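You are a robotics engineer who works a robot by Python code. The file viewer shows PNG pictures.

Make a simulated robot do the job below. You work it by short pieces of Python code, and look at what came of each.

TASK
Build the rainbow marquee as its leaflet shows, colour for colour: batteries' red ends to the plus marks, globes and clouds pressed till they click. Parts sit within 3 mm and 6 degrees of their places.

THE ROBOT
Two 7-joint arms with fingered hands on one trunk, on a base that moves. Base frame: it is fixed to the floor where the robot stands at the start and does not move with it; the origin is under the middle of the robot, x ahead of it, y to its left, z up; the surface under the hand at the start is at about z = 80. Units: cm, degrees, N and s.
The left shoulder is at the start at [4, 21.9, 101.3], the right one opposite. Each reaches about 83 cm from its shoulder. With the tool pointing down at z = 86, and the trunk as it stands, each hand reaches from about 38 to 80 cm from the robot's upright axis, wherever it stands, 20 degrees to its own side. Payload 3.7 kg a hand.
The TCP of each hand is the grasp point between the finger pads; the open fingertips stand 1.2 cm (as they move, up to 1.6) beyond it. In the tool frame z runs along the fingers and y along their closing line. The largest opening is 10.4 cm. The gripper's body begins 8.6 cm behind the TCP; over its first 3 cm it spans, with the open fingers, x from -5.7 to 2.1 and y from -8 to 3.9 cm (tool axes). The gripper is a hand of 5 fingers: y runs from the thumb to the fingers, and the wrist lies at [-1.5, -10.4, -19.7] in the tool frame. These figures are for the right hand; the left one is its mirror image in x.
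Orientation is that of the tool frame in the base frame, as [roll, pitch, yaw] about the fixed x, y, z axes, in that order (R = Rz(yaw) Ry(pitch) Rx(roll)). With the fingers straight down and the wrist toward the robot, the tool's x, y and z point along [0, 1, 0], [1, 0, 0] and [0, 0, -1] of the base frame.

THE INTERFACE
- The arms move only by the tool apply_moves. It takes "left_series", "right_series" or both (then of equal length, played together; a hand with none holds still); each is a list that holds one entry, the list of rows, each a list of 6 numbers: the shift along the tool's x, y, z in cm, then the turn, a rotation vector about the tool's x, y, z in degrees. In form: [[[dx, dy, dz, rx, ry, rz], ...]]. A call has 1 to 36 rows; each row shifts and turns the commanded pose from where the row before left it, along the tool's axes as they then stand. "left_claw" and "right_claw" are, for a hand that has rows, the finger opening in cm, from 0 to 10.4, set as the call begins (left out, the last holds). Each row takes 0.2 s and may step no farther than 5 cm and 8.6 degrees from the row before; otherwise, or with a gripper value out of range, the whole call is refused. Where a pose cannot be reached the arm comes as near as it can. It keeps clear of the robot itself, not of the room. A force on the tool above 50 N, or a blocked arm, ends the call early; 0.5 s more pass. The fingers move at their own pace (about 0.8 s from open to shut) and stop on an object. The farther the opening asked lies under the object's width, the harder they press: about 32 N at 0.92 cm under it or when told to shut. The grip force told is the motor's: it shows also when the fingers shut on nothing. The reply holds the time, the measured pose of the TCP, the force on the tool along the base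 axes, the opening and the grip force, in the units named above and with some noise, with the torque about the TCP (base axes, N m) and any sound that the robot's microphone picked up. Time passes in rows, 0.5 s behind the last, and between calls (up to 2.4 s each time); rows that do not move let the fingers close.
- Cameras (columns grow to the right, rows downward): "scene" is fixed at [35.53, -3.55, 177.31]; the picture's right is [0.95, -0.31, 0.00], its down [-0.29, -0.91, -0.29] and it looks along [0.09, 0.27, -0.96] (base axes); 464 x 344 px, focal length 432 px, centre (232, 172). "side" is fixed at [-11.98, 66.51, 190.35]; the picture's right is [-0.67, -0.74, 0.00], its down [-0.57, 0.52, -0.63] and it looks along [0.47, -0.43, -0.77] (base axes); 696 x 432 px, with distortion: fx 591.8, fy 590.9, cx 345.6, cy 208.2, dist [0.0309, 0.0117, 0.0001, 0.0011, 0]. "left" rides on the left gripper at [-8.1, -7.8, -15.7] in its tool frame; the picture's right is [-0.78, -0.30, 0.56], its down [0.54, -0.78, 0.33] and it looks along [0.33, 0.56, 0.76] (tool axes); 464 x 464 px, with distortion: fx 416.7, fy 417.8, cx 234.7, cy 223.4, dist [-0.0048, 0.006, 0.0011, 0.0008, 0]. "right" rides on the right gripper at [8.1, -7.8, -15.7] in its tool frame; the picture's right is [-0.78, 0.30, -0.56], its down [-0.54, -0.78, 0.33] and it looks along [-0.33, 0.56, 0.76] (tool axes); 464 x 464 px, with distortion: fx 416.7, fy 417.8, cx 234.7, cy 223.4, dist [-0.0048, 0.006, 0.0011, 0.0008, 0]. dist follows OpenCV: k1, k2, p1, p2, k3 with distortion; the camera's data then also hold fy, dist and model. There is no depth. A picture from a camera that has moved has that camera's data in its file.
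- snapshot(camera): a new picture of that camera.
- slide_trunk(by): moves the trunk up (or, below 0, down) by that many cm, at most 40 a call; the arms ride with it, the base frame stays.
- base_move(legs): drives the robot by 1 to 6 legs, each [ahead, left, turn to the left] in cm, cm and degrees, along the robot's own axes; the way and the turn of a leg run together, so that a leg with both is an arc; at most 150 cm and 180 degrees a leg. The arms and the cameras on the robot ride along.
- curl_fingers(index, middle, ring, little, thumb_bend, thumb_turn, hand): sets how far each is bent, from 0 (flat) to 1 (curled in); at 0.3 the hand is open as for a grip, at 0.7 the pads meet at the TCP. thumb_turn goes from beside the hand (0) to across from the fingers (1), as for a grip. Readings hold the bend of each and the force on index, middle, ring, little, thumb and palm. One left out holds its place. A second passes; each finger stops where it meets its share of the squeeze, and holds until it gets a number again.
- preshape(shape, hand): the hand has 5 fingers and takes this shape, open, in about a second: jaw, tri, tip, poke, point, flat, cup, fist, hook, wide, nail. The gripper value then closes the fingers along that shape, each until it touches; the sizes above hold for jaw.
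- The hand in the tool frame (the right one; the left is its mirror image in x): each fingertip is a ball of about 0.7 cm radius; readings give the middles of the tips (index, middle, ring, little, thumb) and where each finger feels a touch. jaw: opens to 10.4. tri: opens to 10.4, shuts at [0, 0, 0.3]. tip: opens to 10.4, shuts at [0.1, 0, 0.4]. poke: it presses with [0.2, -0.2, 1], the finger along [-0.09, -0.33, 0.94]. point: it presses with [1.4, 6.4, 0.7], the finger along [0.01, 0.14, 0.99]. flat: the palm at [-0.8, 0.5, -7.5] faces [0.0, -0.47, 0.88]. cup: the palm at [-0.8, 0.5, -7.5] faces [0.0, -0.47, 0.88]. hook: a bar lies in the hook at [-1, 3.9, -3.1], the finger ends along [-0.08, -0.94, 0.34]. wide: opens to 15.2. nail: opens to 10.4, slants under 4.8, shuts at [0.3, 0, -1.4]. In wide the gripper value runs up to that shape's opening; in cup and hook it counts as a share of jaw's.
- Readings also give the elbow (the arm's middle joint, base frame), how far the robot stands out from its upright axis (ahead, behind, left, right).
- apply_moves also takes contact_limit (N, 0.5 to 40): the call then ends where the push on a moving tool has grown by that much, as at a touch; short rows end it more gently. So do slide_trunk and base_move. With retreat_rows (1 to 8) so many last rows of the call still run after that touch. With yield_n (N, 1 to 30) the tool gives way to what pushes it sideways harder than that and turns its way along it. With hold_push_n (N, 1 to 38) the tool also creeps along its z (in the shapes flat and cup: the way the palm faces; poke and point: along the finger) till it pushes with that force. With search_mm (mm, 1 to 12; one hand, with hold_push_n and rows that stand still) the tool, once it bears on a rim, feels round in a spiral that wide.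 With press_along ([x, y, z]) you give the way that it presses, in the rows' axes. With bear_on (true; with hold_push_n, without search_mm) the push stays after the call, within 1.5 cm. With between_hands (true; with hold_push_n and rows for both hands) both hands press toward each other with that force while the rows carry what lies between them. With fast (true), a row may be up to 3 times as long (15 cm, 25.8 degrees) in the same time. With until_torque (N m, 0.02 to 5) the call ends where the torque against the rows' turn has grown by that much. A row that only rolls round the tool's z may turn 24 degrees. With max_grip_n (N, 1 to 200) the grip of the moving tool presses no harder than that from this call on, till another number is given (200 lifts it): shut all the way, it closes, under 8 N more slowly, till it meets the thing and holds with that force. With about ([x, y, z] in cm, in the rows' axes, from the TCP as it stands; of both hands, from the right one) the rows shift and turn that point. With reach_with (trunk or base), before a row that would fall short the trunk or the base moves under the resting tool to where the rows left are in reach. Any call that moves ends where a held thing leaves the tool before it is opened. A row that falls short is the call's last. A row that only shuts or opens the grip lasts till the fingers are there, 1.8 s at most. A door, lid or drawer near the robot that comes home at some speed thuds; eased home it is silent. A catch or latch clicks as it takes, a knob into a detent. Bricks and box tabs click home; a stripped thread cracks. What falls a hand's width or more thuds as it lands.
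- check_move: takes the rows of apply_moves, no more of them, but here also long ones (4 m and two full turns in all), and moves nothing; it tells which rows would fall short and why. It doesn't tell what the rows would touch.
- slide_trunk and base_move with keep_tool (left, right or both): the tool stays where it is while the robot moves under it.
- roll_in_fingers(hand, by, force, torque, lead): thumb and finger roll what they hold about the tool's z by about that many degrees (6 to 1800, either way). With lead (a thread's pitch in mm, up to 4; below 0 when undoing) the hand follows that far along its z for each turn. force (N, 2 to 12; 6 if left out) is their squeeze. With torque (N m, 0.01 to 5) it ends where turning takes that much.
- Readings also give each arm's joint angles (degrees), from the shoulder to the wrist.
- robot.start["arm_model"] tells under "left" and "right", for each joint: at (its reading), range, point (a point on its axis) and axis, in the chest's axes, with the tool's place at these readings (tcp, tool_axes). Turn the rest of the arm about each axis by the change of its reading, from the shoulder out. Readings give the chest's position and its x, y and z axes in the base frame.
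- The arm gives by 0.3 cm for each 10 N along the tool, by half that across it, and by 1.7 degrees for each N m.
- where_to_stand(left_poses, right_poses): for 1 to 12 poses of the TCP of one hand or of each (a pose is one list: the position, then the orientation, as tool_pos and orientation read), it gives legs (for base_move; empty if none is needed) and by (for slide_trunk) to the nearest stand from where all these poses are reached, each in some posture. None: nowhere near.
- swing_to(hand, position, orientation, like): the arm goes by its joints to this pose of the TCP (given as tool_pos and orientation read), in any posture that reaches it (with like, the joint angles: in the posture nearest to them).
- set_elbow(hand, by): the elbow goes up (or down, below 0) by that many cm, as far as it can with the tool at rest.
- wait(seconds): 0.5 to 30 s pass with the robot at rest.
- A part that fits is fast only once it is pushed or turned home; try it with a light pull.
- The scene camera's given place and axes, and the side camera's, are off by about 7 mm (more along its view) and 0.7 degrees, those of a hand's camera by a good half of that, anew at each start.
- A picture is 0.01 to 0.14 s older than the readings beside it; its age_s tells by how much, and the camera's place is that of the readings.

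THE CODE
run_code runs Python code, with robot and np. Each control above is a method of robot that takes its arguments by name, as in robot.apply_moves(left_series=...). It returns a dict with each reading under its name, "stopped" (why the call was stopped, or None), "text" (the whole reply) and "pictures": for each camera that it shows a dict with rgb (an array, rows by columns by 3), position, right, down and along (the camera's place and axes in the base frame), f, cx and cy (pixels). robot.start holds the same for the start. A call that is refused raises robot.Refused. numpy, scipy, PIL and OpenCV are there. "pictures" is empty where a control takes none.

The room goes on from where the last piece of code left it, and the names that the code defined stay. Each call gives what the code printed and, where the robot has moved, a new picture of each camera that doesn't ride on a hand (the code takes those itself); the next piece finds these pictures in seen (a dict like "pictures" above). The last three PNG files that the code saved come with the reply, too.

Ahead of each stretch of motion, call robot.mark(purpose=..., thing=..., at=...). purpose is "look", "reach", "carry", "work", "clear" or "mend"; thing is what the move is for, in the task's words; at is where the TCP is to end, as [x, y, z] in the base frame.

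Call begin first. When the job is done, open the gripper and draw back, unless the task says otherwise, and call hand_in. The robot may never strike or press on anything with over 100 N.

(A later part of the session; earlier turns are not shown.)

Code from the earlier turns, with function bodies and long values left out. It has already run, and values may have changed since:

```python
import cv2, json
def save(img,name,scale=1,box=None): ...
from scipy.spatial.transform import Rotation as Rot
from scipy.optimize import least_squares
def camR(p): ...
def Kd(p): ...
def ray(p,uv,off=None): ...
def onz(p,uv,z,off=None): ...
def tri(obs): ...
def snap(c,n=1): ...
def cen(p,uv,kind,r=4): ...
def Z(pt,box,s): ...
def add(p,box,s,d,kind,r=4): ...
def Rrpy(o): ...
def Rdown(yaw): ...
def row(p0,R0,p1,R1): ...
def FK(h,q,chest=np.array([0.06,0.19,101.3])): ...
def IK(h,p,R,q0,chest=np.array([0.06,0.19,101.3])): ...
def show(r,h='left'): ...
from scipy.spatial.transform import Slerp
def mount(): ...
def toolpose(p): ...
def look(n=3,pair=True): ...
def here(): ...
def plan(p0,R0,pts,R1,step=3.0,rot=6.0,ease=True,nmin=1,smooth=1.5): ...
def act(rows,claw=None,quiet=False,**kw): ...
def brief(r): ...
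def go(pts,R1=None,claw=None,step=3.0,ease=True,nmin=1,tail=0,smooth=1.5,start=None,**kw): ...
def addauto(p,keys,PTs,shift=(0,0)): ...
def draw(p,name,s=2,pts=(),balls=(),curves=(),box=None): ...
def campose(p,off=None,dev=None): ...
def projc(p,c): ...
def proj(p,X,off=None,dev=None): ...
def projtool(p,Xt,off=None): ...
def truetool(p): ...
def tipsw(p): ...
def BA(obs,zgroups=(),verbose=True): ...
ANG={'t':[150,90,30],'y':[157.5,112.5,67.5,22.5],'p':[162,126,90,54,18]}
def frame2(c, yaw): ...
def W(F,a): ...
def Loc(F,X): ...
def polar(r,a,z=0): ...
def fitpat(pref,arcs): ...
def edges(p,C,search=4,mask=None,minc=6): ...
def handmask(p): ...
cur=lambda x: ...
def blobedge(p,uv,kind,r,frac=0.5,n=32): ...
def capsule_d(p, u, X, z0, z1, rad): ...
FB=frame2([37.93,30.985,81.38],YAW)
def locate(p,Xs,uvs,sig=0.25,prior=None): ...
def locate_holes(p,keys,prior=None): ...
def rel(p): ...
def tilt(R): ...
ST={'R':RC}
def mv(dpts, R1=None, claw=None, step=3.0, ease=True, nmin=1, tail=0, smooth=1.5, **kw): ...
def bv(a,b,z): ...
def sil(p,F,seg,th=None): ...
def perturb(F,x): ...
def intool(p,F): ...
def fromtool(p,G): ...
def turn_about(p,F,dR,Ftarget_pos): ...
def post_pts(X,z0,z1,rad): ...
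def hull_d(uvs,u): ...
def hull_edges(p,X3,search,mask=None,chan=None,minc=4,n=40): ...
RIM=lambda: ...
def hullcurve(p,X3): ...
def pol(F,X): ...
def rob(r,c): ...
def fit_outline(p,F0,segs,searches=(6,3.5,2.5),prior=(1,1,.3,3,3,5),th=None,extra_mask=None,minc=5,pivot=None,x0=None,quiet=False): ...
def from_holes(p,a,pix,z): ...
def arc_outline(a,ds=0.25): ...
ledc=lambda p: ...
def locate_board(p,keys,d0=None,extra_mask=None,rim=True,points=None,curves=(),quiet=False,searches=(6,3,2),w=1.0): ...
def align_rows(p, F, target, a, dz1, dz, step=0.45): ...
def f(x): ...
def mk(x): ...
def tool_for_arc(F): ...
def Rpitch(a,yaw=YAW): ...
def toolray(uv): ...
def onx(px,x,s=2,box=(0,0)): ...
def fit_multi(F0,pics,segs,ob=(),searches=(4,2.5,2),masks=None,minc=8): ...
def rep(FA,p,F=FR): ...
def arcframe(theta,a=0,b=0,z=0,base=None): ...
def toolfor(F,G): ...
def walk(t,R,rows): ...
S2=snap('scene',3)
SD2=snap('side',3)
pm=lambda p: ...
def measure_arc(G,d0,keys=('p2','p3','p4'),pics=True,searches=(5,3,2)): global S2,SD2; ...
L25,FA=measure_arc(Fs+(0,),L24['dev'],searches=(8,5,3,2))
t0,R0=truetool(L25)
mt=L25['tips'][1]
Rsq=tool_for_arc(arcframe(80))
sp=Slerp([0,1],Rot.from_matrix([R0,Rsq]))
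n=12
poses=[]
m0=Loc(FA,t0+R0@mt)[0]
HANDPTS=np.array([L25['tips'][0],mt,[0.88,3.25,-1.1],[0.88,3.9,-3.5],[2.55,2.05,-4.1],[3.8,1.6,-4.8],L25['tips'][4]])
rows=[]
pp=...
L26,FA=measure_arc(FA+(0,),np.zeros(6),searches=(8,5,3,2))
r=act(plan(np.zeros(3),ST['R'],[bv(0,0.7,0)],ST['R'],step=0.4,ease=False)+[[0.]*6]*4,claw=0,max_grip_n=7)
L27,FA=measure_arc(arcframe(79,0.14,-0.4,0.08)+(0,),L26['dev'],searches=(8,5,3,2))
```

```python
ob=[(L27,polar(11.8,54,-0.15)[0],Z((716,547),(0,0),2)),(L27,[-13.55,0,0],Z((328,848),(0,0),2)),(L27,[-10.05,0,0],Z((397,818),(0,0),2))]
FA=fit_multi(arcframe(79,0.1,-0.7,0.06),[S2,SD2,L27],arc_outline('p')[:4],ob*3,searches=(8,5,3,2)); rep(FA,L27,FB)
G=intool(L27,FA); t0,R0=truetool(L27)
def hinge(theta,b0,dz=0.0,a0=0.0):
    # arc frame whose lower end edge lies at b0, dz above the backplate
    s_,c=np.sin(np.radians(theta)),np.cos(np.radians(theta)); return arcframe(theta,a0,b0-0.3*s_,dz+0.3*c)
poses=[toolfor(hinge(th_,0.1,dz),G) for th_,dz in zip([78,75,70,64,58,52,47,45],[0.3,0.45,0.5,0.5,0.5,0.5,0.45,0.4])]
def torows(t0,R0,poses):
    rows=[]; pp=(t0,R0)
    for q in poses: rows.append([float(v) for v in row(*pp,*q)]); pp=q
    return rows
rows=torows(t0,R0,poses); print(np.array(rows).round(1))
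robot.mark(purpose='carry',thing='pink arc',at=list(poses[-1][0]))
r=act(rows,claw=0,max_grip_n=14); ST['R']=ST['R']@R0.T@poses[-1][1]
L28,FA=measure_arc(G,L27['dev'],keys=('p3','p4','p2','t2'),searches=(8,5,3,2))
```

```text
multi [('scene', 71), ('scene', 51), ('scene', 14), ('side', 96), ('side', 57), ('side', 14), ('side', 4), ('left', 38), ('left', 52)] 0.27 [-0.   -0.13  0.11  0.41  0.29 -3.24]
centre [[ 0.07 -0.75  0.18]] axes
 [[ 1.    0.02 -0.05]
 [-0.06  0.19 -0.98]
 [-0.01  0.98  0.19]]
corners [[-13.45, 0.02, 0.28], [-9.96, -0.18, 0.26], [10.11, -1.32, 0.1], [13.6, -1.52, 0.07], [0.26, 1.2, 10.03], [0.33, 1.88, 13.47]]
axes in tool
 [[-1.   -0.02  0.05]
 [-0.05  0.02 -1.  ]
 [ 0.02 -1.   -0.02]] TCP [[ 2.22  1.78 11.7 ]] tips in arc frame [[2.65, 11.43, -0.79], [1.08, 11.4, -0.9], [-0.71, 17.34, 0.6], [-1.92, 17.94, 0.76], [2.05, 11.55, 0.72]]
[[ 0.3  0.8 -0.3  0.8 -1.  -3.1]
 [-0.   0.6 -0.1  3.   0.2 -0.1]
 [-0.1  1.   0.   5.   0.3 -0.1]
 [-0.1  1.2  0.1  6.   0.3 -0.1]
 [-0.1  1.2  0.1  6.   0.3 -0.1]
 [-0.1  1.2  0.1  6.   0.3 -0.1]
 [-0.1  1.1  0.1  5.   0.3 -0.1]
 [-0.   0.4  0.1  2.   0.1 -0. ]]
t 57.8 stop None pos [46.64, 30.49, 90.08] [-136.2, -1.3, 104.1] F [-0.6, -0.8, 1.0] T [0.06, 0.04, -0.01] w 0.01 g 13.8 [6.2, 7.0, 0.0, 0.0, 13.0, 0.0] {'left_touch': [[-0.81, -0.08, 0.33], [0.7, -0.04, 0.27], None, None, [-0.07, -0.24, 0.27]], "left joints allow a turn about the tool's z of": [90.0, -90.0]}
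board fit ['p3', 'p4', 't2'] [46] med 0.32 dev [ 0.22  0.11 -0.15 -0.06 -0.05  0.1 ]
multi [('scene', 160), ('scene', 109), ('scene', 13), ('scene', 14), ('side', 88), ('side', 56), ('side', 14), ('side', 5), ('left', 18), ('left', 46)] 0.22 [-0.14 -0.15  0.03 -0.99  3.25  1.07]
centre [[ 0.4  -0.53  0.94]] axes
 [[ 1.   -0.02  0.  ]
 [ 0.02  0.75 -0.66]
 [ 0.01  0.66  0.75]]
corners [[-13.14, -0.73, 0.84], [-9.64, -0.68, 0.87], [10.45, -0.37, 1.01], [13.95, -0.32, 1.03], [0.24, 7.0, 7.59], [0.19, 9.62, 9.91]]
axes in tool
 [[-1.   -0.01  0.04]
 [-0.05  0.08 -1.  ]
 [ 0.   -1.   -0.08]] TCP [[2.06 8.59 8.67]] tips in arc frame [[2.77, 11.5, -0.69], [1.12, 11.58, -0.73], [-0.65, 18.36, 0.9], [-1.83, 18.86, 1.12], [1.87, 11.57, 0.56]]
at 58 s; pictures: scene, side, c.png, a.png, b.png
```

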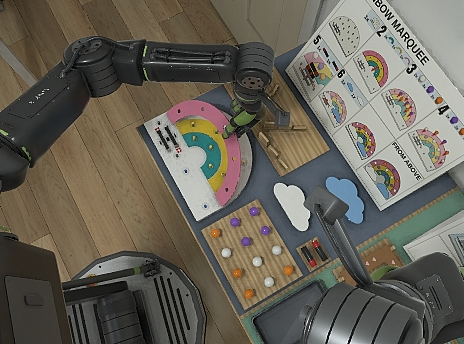

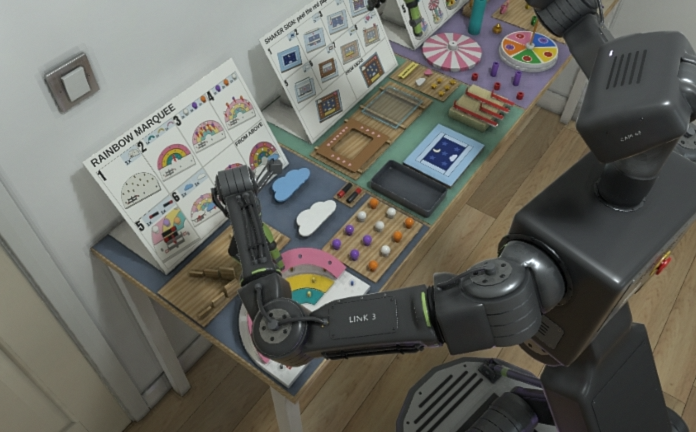

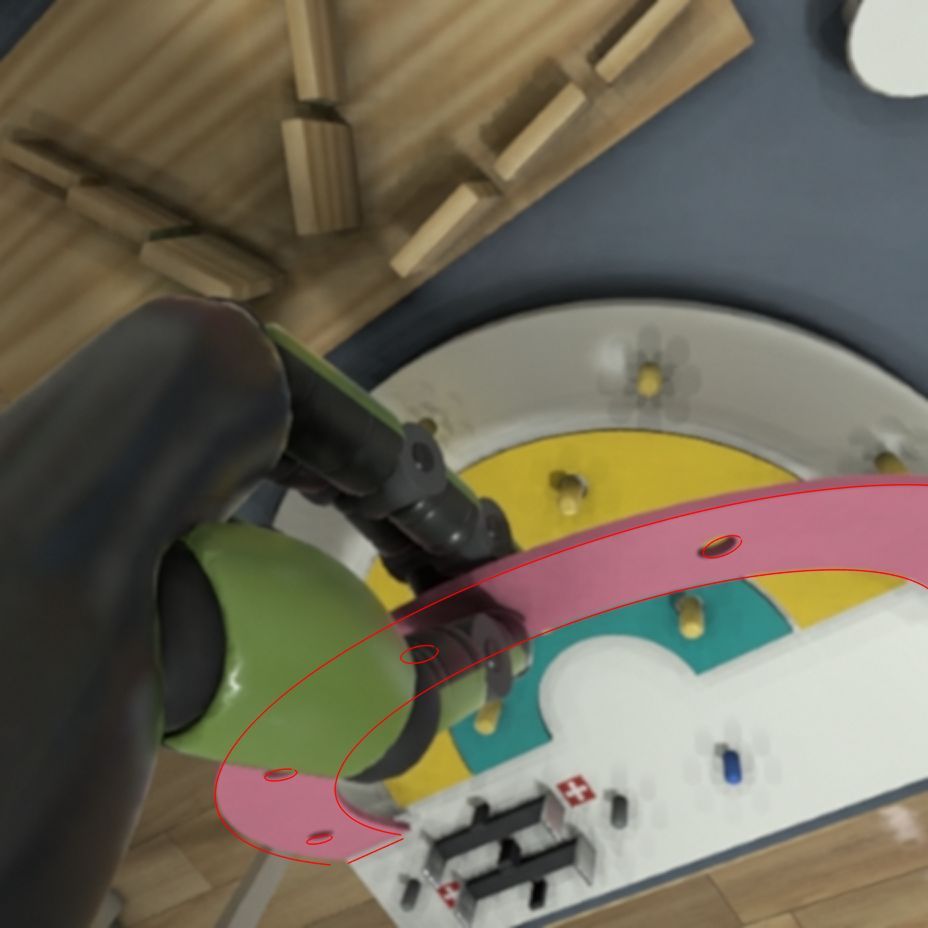

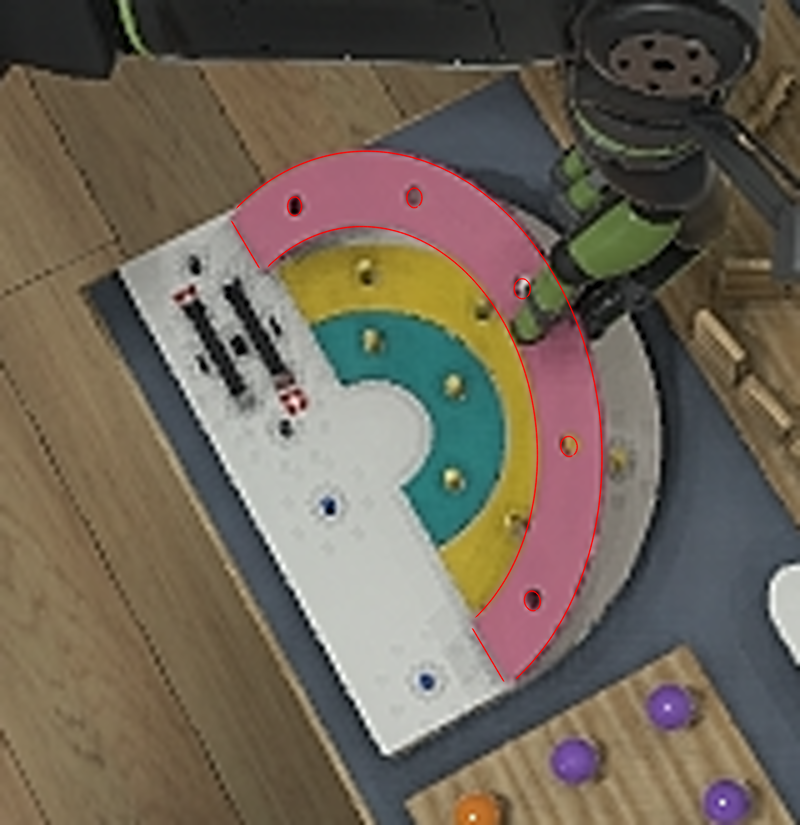

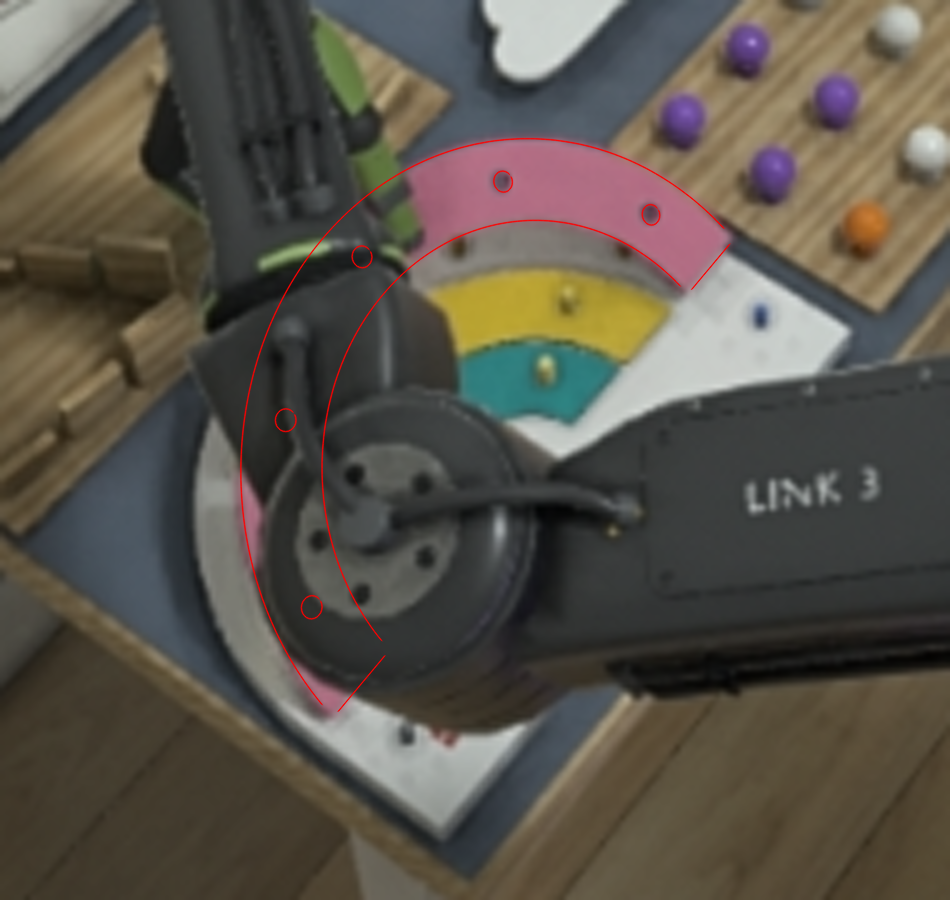

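```python
def measure2(F0,searches=(4,2.5,2),left=True):
    global S2,SD2
    p=look(3); p['dev']=np.array([.12,.1,0,0,0,.1]); S2=snap('scene',6); SD2=snap('side',6)
    F=fit_multi(F0,[S2,SD2],arc_outline('p',0.2),searches=searches)
    print('theta',np.degrees(np.arccos(F[0][2,2])).round(1),'holes minus pegs',(Loc(FB,W(F,polar(11.8,ANG['p'],-0.15)))-polar(11.8,ANG['p'])).round(2).tolist())
    print('ends (underside)',Loc(FB,W(F,[[-11.8,0,-0.3],[11.8,0,-0.3]])).round(2).tolist(),'tips',Loc(F,tipsw(p))[[0,1,4]].round(2).tolist())
    cs=[W(F,s_[0]) for s_ in arc_outline('p')]
    draw(p,'c.png',2); draw(S2,'a.png',8,box=(135,85,275,230)); draw(SD2,'b.png',7,box=(225,235,385,390))
    return p,F
L28,FA=measure2(FA)
PP=np.array([0,-0.1,0.33]); t0,R0=truetool(L28); pa=Loc(FA,t0+R0@PP)[0]; print(pa)
Ft=hinge(28,0.40,0.0)
dyaw=-np.degrees(np.arctan2(*(FB[0].T@FA[0][:,0])[[1,0]])); print(dyaw)
R1=Rot.from_rotvec(-FB[0][:,0]*np.radians(5)).as_matrix()@Rot.from_euler('z',dyaw,degrees=True).as_matrix()@R0
t1=W(Ft,pa)[0]-R1@PP
tm=W(hinge(36,0.4,0.15),pa)[0]-R1@PP
rows=plan(t0,R0,[tm,t1],R1,step=0.6,ease=False); print(len(rows),Loc(FB,t1))
r=act(rows,claw=0,max_grip_n=10,contact_limit=4); ST['R']=ST['R']@R0.T@R1
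L29,FA=measure2(Ft)
```

```text
multi [('scene', 199), ('scene', 133), ('scene', 13), ('scene', 14), ('scene', 21), ('scene', 24), ('scene', 17), ('scene', 23), ('scene', 24), ('side', 109), ('side', 69), ('side', 14), ('side', 4), ('side', 24), ('side', 24)] 0.26 [-0.11  0.03  0.13 -0.17 -0.63  0.11]
theta 42.1 holes minus pegs [[0.32, -1.6, 3.2], [0.19, -3.05, 7.21], [0.14, -3.51, 8.8], [0.19, -2.81, 7.38], [0.31, -1.22, 3.48]]
ends (underside) [[-11.41, -0.57, 0.64], [12.19, -0.17, 0.93]] tips [[2.82, 11.49, -0.72], [1.18, 11.58, -0.75], [1.93, 11.58, 0.53]]
[ 1.92 11.58 -0.19]
-0.967867703362823
7 [[ 1.91 10.89  5.67]]
t 59.8 stop None pos [48.89, 31.36, 86.83] [-131.0, -1.6, 103.3] F [-0.7, 0.0, 0.4] T [0.0, 0.03, 0.04] w 0.01 g 10.2 [5.6, 5.3, 0.0, 0.0, 11.2, 0.1] {'left_touch': [[-0.94, -0.03, 0.29], [0.94, 0.05, 0.25], None, None, [-0.1, -0.35, 0.42]], "left joints allow a turn about the tool's z of": [60.0, -70.0]}
multi [('scene', 191), ('scene', 147), ('scene', 11), ('scene', 14), ('scene', 20), ('scene', 24), ('scene', 20), ('scene', 24), ('scene', 22), ('side', 152), ('side', 103), ('side', 13), ('side', 2), ('side', 24), ('side', 24), ('side', 24), ('side', 24)] 0.21 [-0.01  0.05  0.   -0.69  3.06  1.91]
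theta 24.9 holes minus pegs [[0.09, -0.58, 2.06], [-0.1, -0.99, 4.54], [-0.17, -0.97, 5.49], [-0.1, -0.53, 4.54], [0.07, 0.17, 2.06]]
ends (underside) [[-11.61, -0.2, 0.39], [11.98, 0.59, 0.39]] tips [[2.94, 11.55, -0.62], [1.1, 11.69, -0.69], [2.2, 11.38, 0.68]]
at 60 s; pictures: scene, side, c.png, a.png, b.png
```

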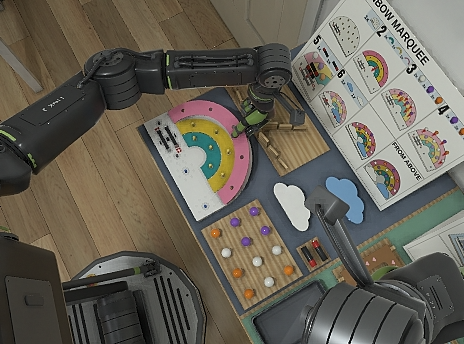

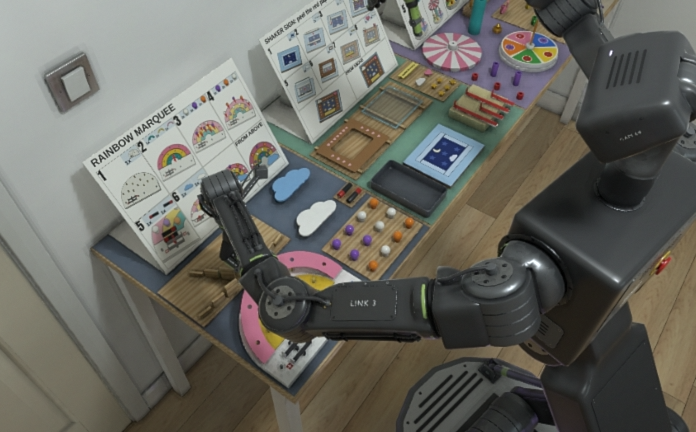

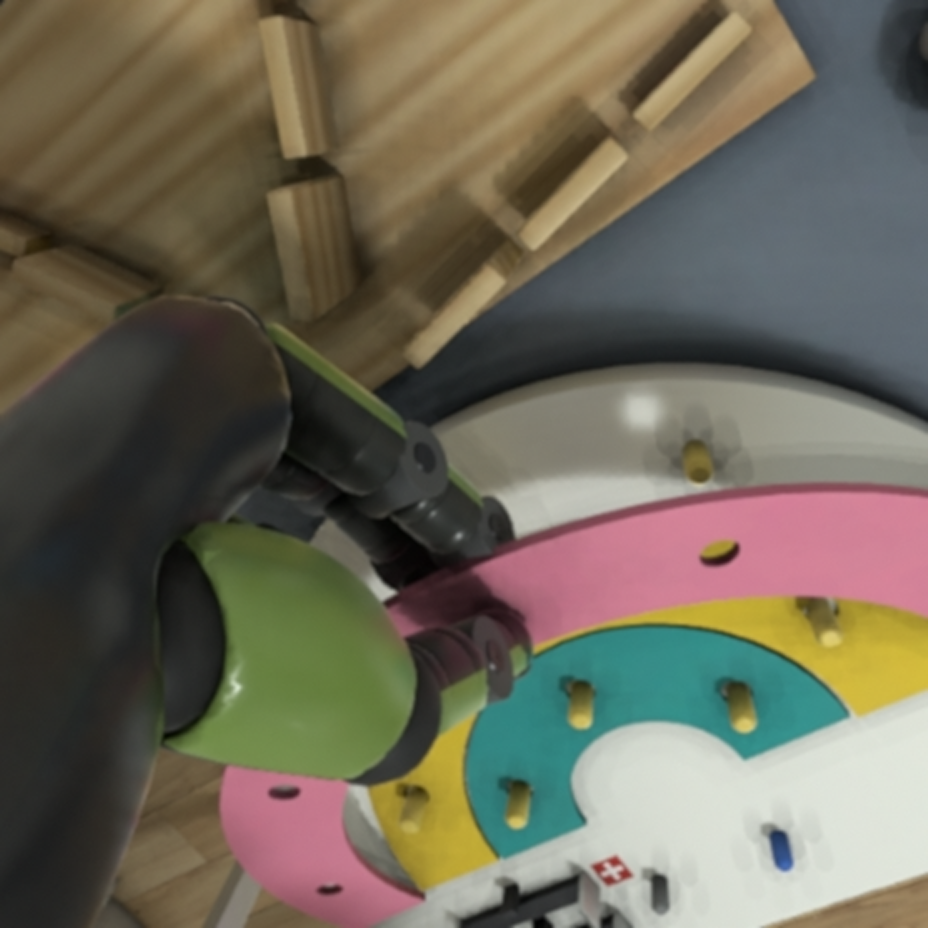

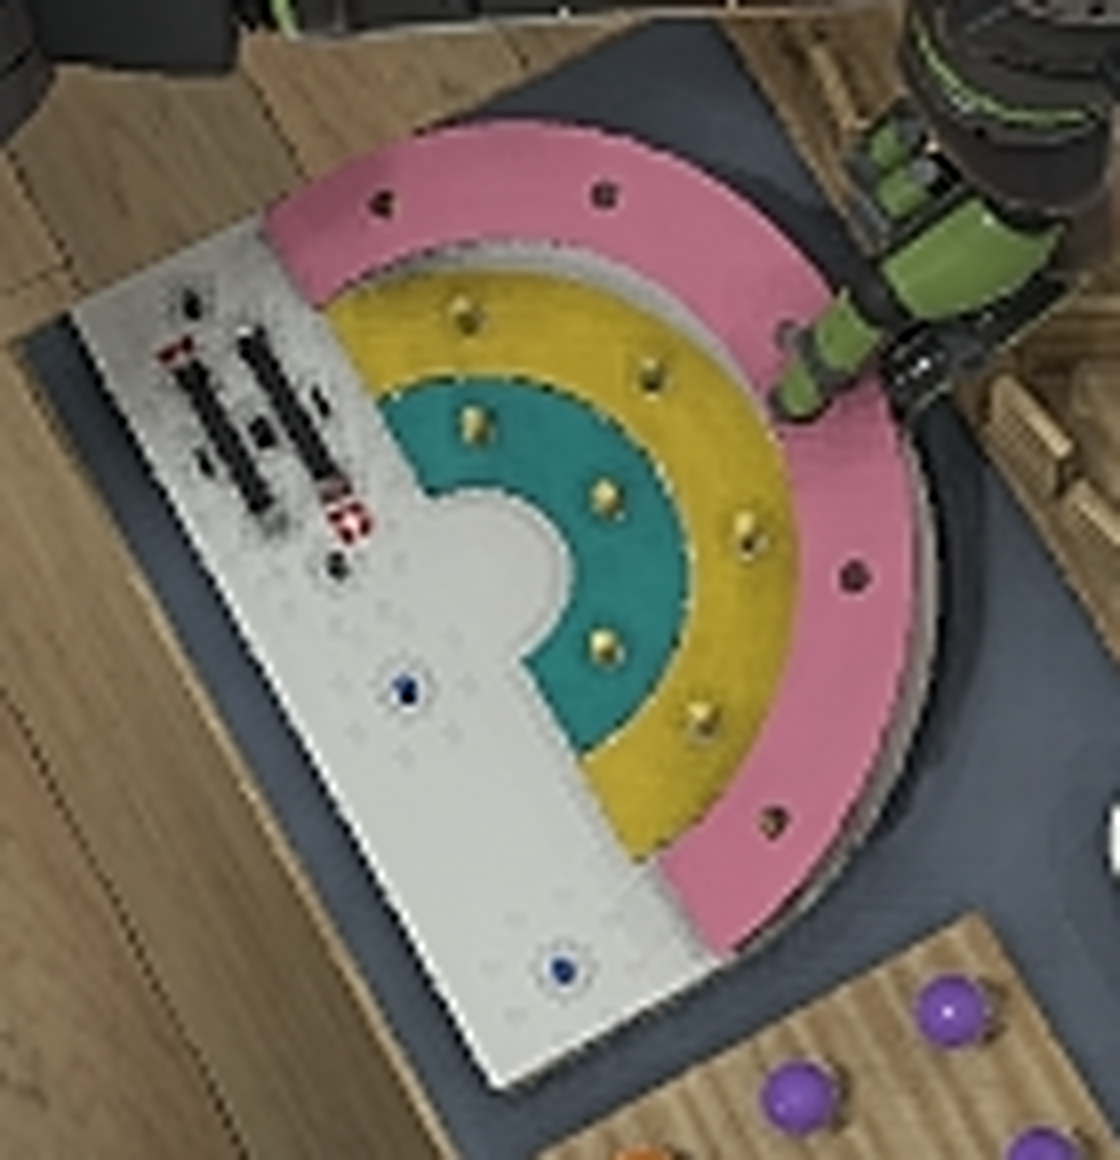

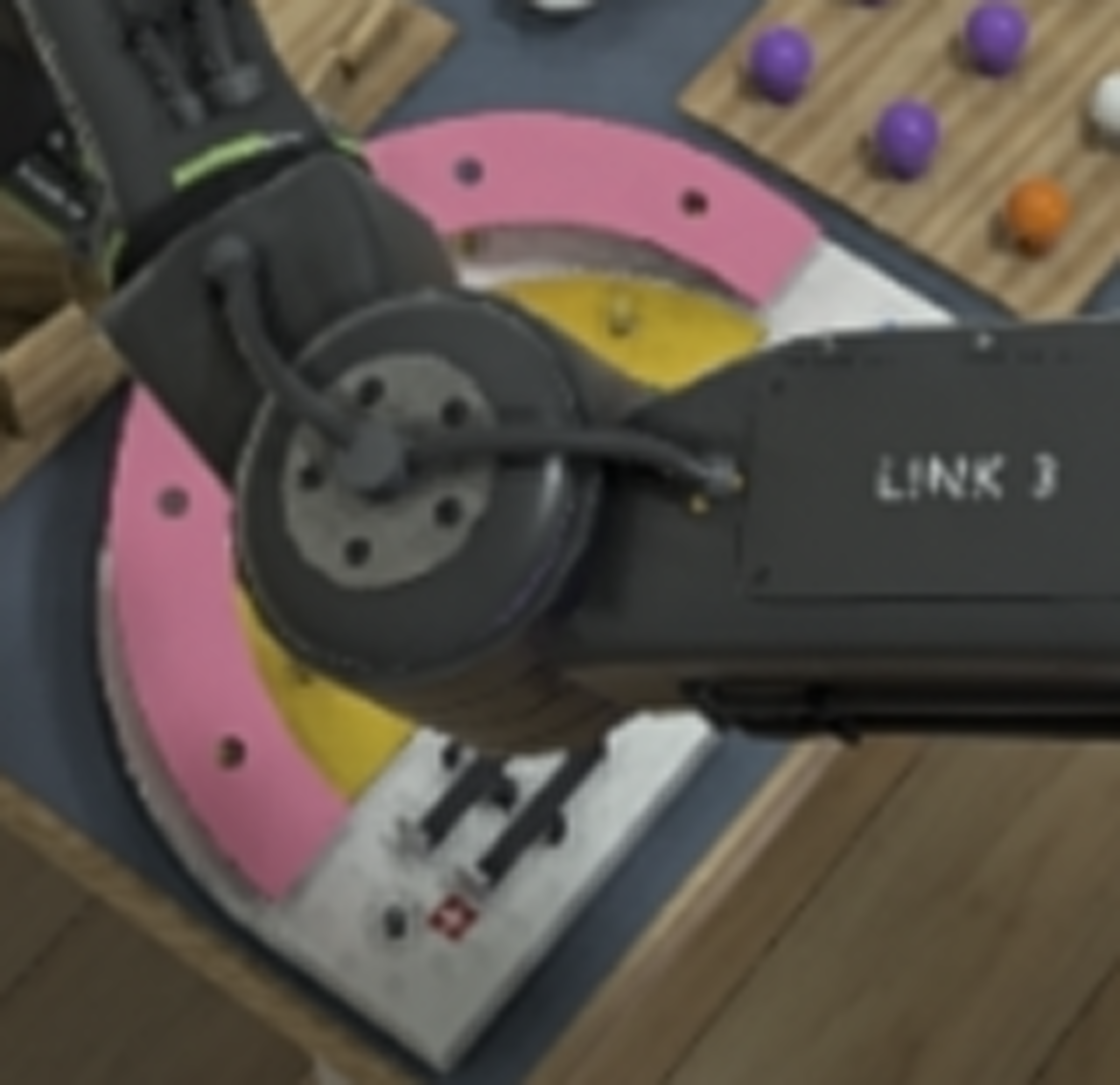

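```python
def correction(p,F,idx=(0,4),gain=1.0):
    t0,R0=truetool(p); c=t0+R0@PP
    A=W(F,polar(11.8,ANG['p'],-0.15))[list(idx)]; B=W(FB,polar(11.8,ANG['p']))[list(idx)]
    s=least_squares(lambda x:((A-c)@Rot.from_euler('z',x[2],degrees=True).as_matrix().T+c+[x[0],x[1],0]-B)[:,:2].ravel(),[0,0,0]); return s.x
x=correction(L29,FA); print(x,FB[0].T@np.r_[x[:2],0])
t0,R0=truetool(L29); c=t0+R0@PP
R1=Rot.from_rotvec(-FB[0][:,0]*np.radians(8)).as_matrix()@Rot.from_euler('z',x[2],degrees=True).as_matrix()@R0
t1=c+[x[0],x[1],0]-R1@PP
rows=plan(t0,R0,[t1],R1,step=0.3,rot=3,ease=False); print(robot.check_move(left_series=[rows])['text'][:120])
r=act(rows,contact_limit=4); ST['R']=ST['R']@R0.T@R1; print(r['left_joint angles'])
L30,FA=measure2(hinge(26,0.35,0.1))
```

```text
[ 0.17 -0.13 -1.92] [0.16 0.14 0.  ]
every row is in reach
left fingertips at the last pose, as now bent (base frame): [[49.3, 30.3, 86.3], [49.0, 32.0, 86.2
t 60.9 stop None pos [49.15, 31.11, 86.97] [-123.1, -1.6, 101.1] F [0.2, -0.2, 0.4] T [0.0, 0.02, 0.02] w 0.01 g 9.5 [5.3, 5.0, 0.1, 0.0, 10.0, 0.0] {'left_touch': [[-0.92, -0.11, 0.36], [0.95, 0.0, 0.32], None, None, [-0.1, -0.28, 0.27]], "left joints allow a turn about the tool's z of": [40.0, -50.0]}
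[66.0, 30.8, -59.2, 44.3, 68.4, -106.4, 20.6]
multi [('scene', 181), ('scene', 154), ('scene', 13), ('scene', 13), ('scene', 23), ('scene', 23), ('scene', 22), ('scene', 24), ('scene', 19), ('side', 131), ('side', 69), ('side', 5), ('side', 24), ('side', 24), ('side', 24)] 0.2 [ 0.2   0.12  0.14 -0.04  1.53 -0.5 ]
theta 24.5 holes minus pegs [[-0.12, 0.19, 2.13], [-0.06, -0.38, 4.56], [-0.04, -0.65, 5.46], [-0.06, -0.51, 4.5], [-0.12, -0.01, 2.03]]
ends (underside) [[-11.95, 0.58, 0.48], [11.65, 0.37, 0.38]] tips [[2.83, 11.4, -0.65], [0.99, 11.52, -0.74], [2.08, 11.41, 0.66]]
at 61 s; pictures: scene, side, c.png, a.png, b.png
```

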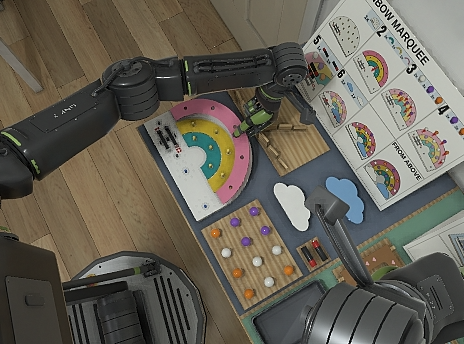

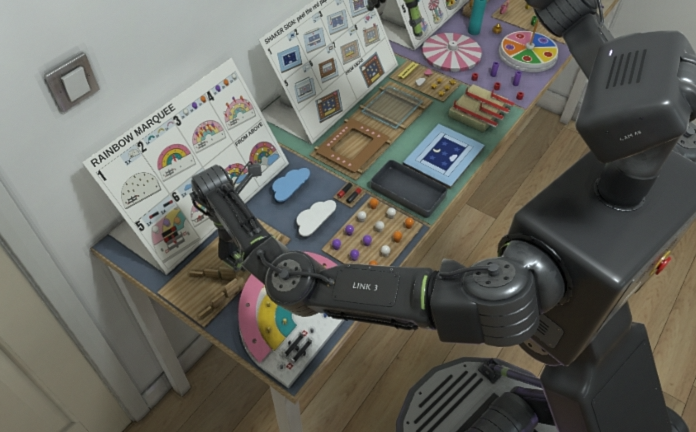

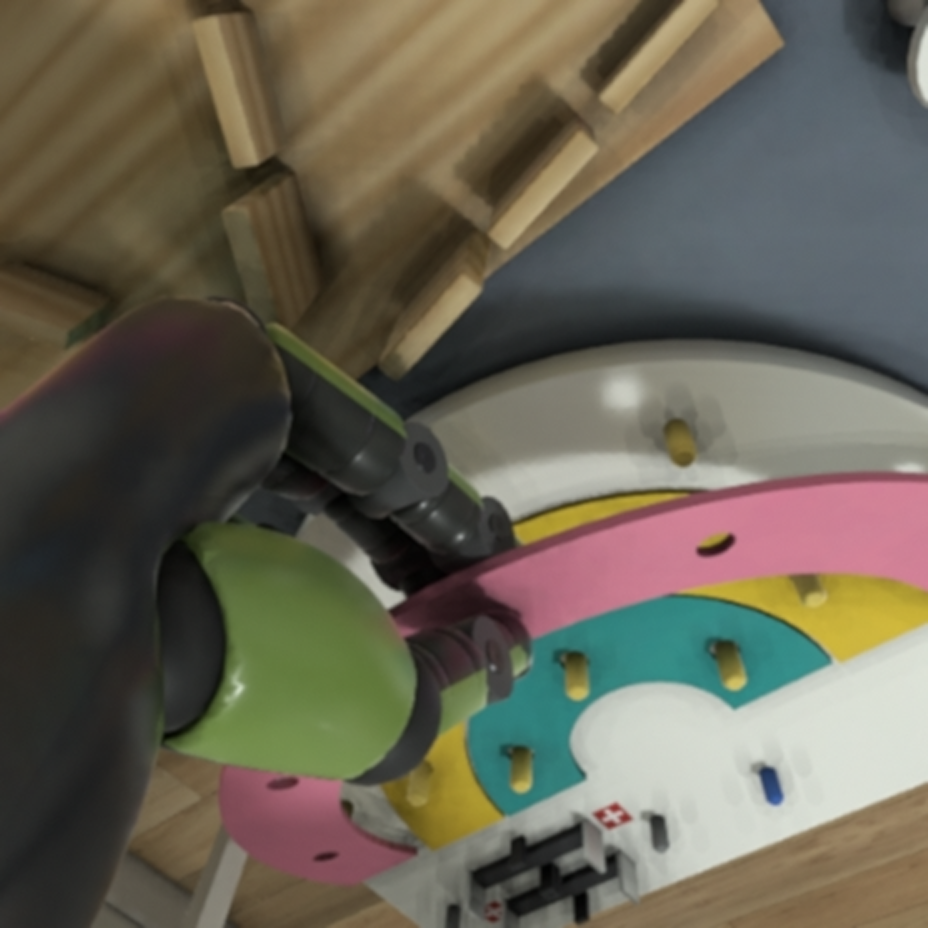

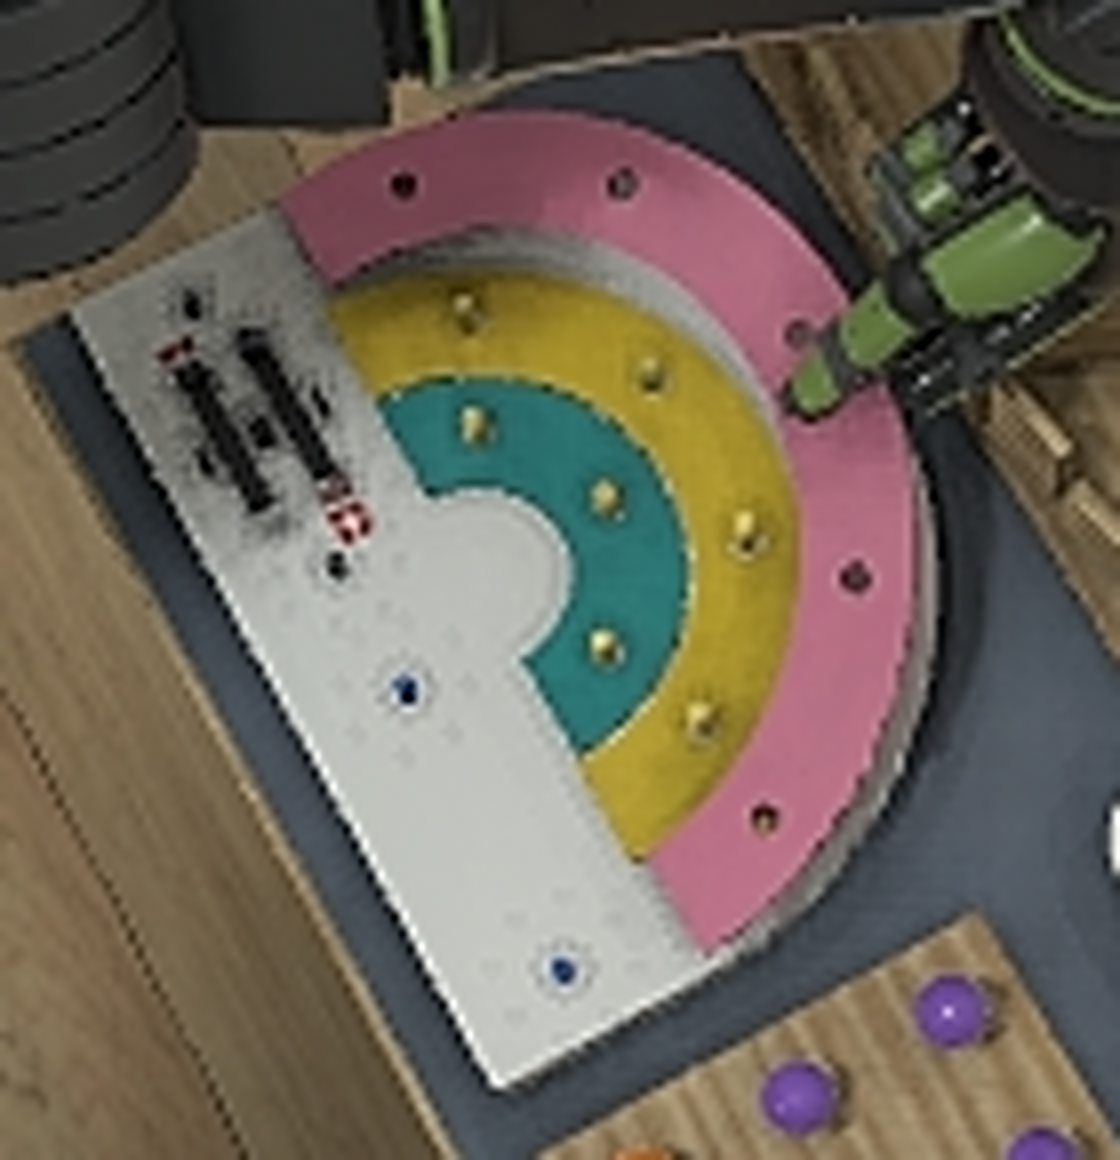

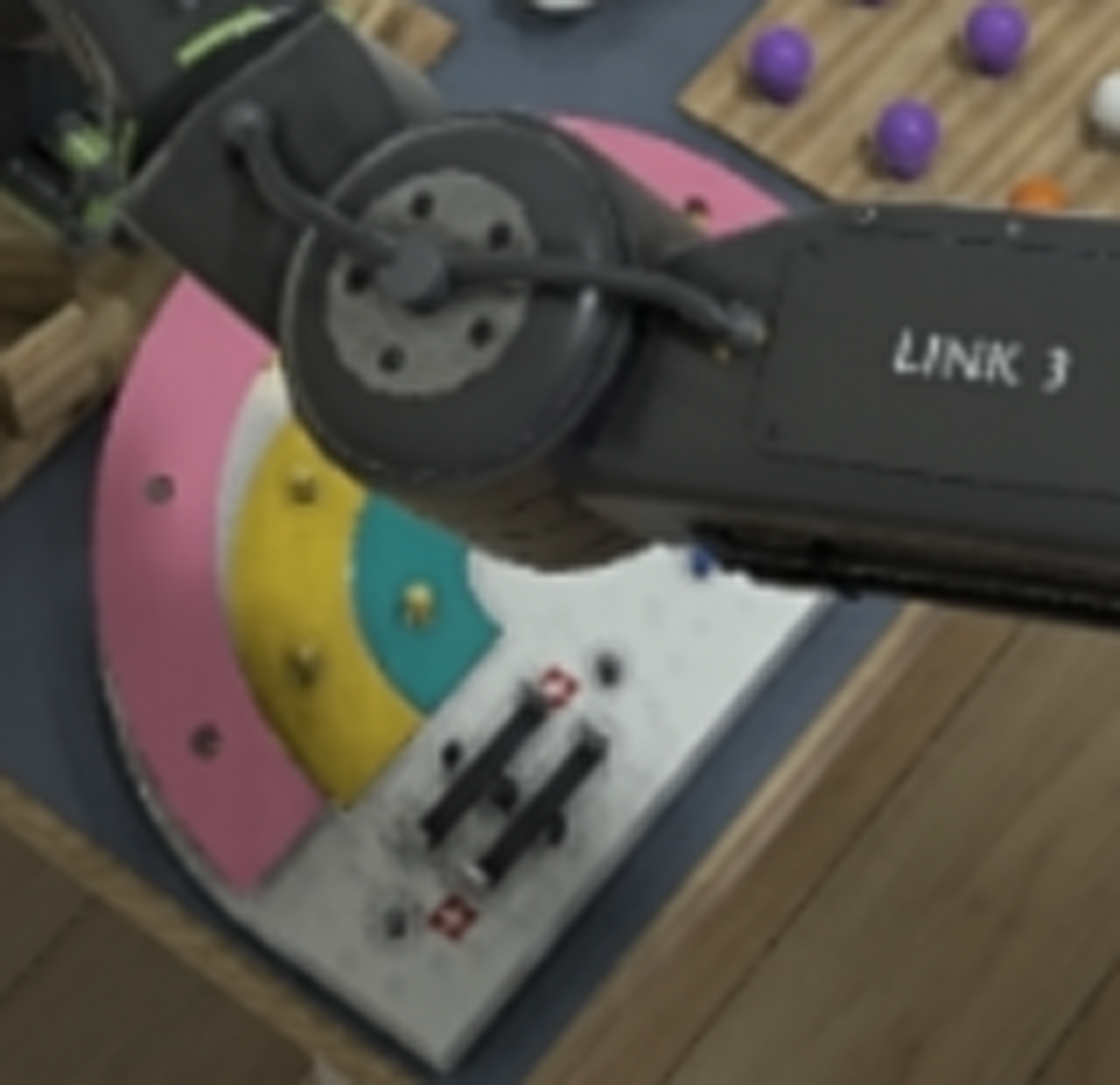

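```python
def fit_flat(a,pics,z=0.3,free=(0,1,2,3,4,5)):
    F0=(FB[0],FB[1]+[0,0,z]); x=np.zeros(6)
    for sr in(3,2):
        F=perturb(F0,x); E=[]
        for p in pics:
            im=p['rgbf']
            pk={'y':(im[...,0]-im[...,2]>50)&(im[...,1]-im[...,2]>40),'t':(im[...,1]-im[...,0]>35),'p':(im[...,0]-im[...,1]>25)&(im[...,2]-im[...,1]>3)}[a].astype(np.uint8); m=1-cv2.dilate(pk,np.ones((3,3),np.uint8))
            if p['name']=='left': m=m|handmask(p)
            for seg in arc_outline(a)[:4]:
                q=sil(p,F,seg,0.3); i,u,n=edges(p,W(F,q),sr,m,8)
                if len(i): E.append((p,q[i],u,n))
        wv=np.array([1 if i in free else 1000 for i in range(6)])
        s=least_squares(lambda x:np.concatenate([rob(((proj(p,W(perturb(F0,x),q))-u)*n).sum(1),0.5) for p,q,u,n in E]+[x*wv/3]),x); x=s.x
    F=perturb(F0,x); print(a,'offset',Loc(FB,F[1])[0],'turn',x[3:],sum(len(e[1]) for e in E),np.median(np.abs(s.fun)).round(2)); return F
fit_flat('y',[S2,SD2]); fit_flat('t',[S2,SD2]); fit_flat('y',[S2],free=(0,1,5))
draw(L30,'a.png',8,box=(100,370,260,464),curves=[W(FA,s_[0]) for s_ in arc_outline('p')]+ledc(L30))
```

```text
y offset [-0.07 -0.14  0.67] turn [-1.77 -1.08 -0.21] 277 0.19
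t offset [-0.02  0.06  0.16] turn [ 0.92 -0.94  0.58] 174 0.09
y offset [-0.18 -0.06  0.3 ] turn [-0.   -0.   -0.27] 185 0.22
at 61 s; pictures: a.png
```

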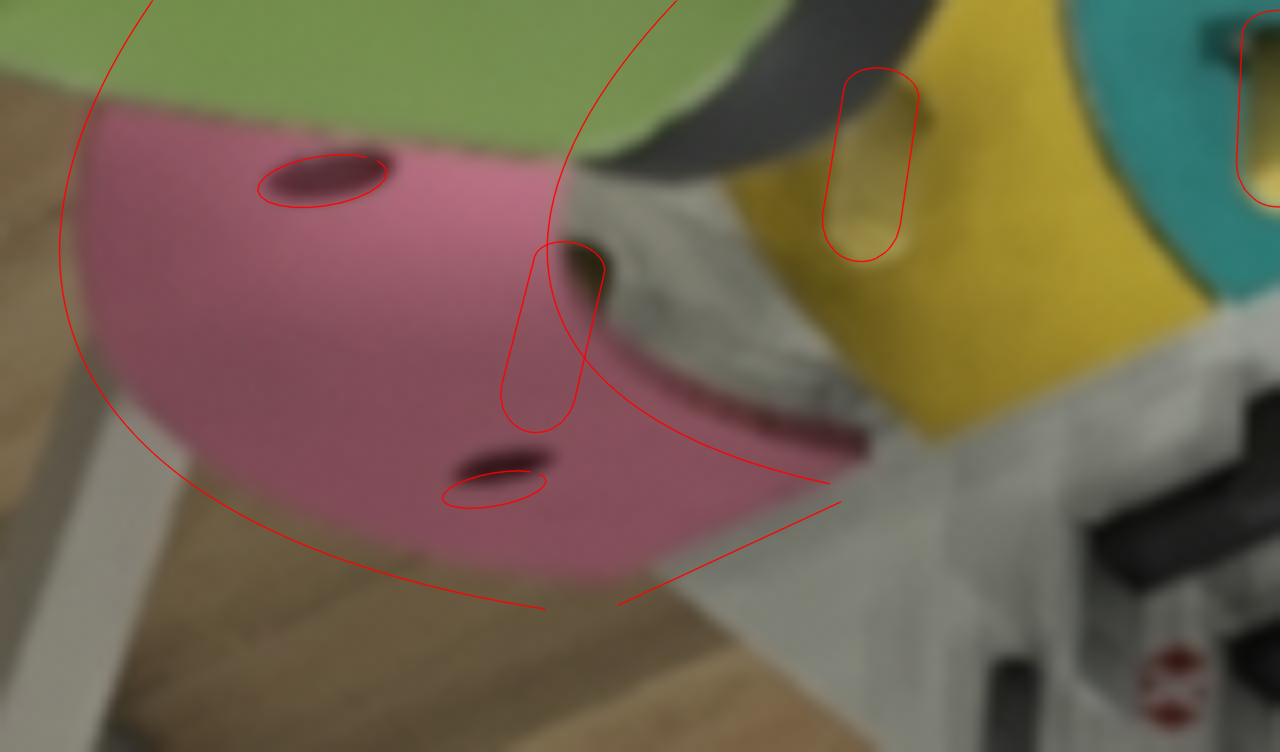

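```python
def hole_obs(p,F,idx,r):
    out=[]
    for i in idx:
        u=proj(p,W(F,polar(11.8,ANG['p'][i],-0.0)))[0]; im=p['rgbf']; q=dict(p); s_=-(im[...,0]-im[...,1]); q['rgbf']=np.dstack([s_,s_,s_])
        out.append((p,polar(11.8,ANG['p'][i],0 if p['name']=='left' else -0.05)[0],cen(q,u,'white',r) if p['name']!='left' else cen(p,u,'dark',r)))
    return out
def hinged(x):
    F=hinge(x[3],x[1],x[4],x[0]); D=Rot.from_euler('z',x[2],degrees=True).as_matrix(); return (D@F[0],F[1])
def fit_hinged(ob,x0):
    s=least_squares(lambda x:np.concatenate([proj(p,W(hinged(x),a))[0]-u for p,a,u in ob]+[[x[4]/0.15]]),x0,loss='soft_l1',f_scale=0.4); F=hinged(s.x)
    print('a,b0,yaw,theta,dz',s.x,'res',s.fun.round(1)); print('holes minus pegs',(Loc(FB,W(F,polar(11.8,ANG['p'],-0.15)))-polar(11.8,ANG['p'])).round(2).tolist()); return F,s.x
locate_board(L30,['t0','t1','t2','p3'],extra_mask=pm(L30),rim=False)
F_=hinge(26,0.4,0)
ob=hole_obs(S2,FA,[0,1,3,4],3)+hole_obs(SD2,FA,[0,1],3)+[(L30,polar(11.8,ANG['p'][i],0)[0],Z(u,(0,0),2)) for i,u in((0,(325.5,856.5)),(1,(282,783)),(3,(715,545)))]
FA,xh=fit_hinged(ob,[0,0.4,0,26,0])
draw(L30,'a.png',4,box=(100,190,464,464),curves=[W(FA,s_[0]) for s_ in arc_outline('p')]+ledc(L30))
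```

```text
board fit ['t0', 't1', 't2', 'p3'] [] med 0.3 dev [ 0.19  0.05 -0.02  0.08 -0.06 -0.19]
a,b0,yaw,theta,dz [-0.15  0.6  -0.53 25.75  0.14] res [ 0.1  0.3 -0.   0.3 -0.2  0.1 -0.1  0.1  0.1  0.2  0.2  0.2 -0.1 -0.2 -0.1  0.3  0.  -0.2  1. ]
holes minus pegs [[-0.11, 0.28, 1.86], [-0.06, -0.35, 4.43], [-0.05, -0.64, 5.4], [-0.07, -0.48, 4.43], [-0.11, 0.07, 1.86]]
at 61 s; pictures: a.png
```

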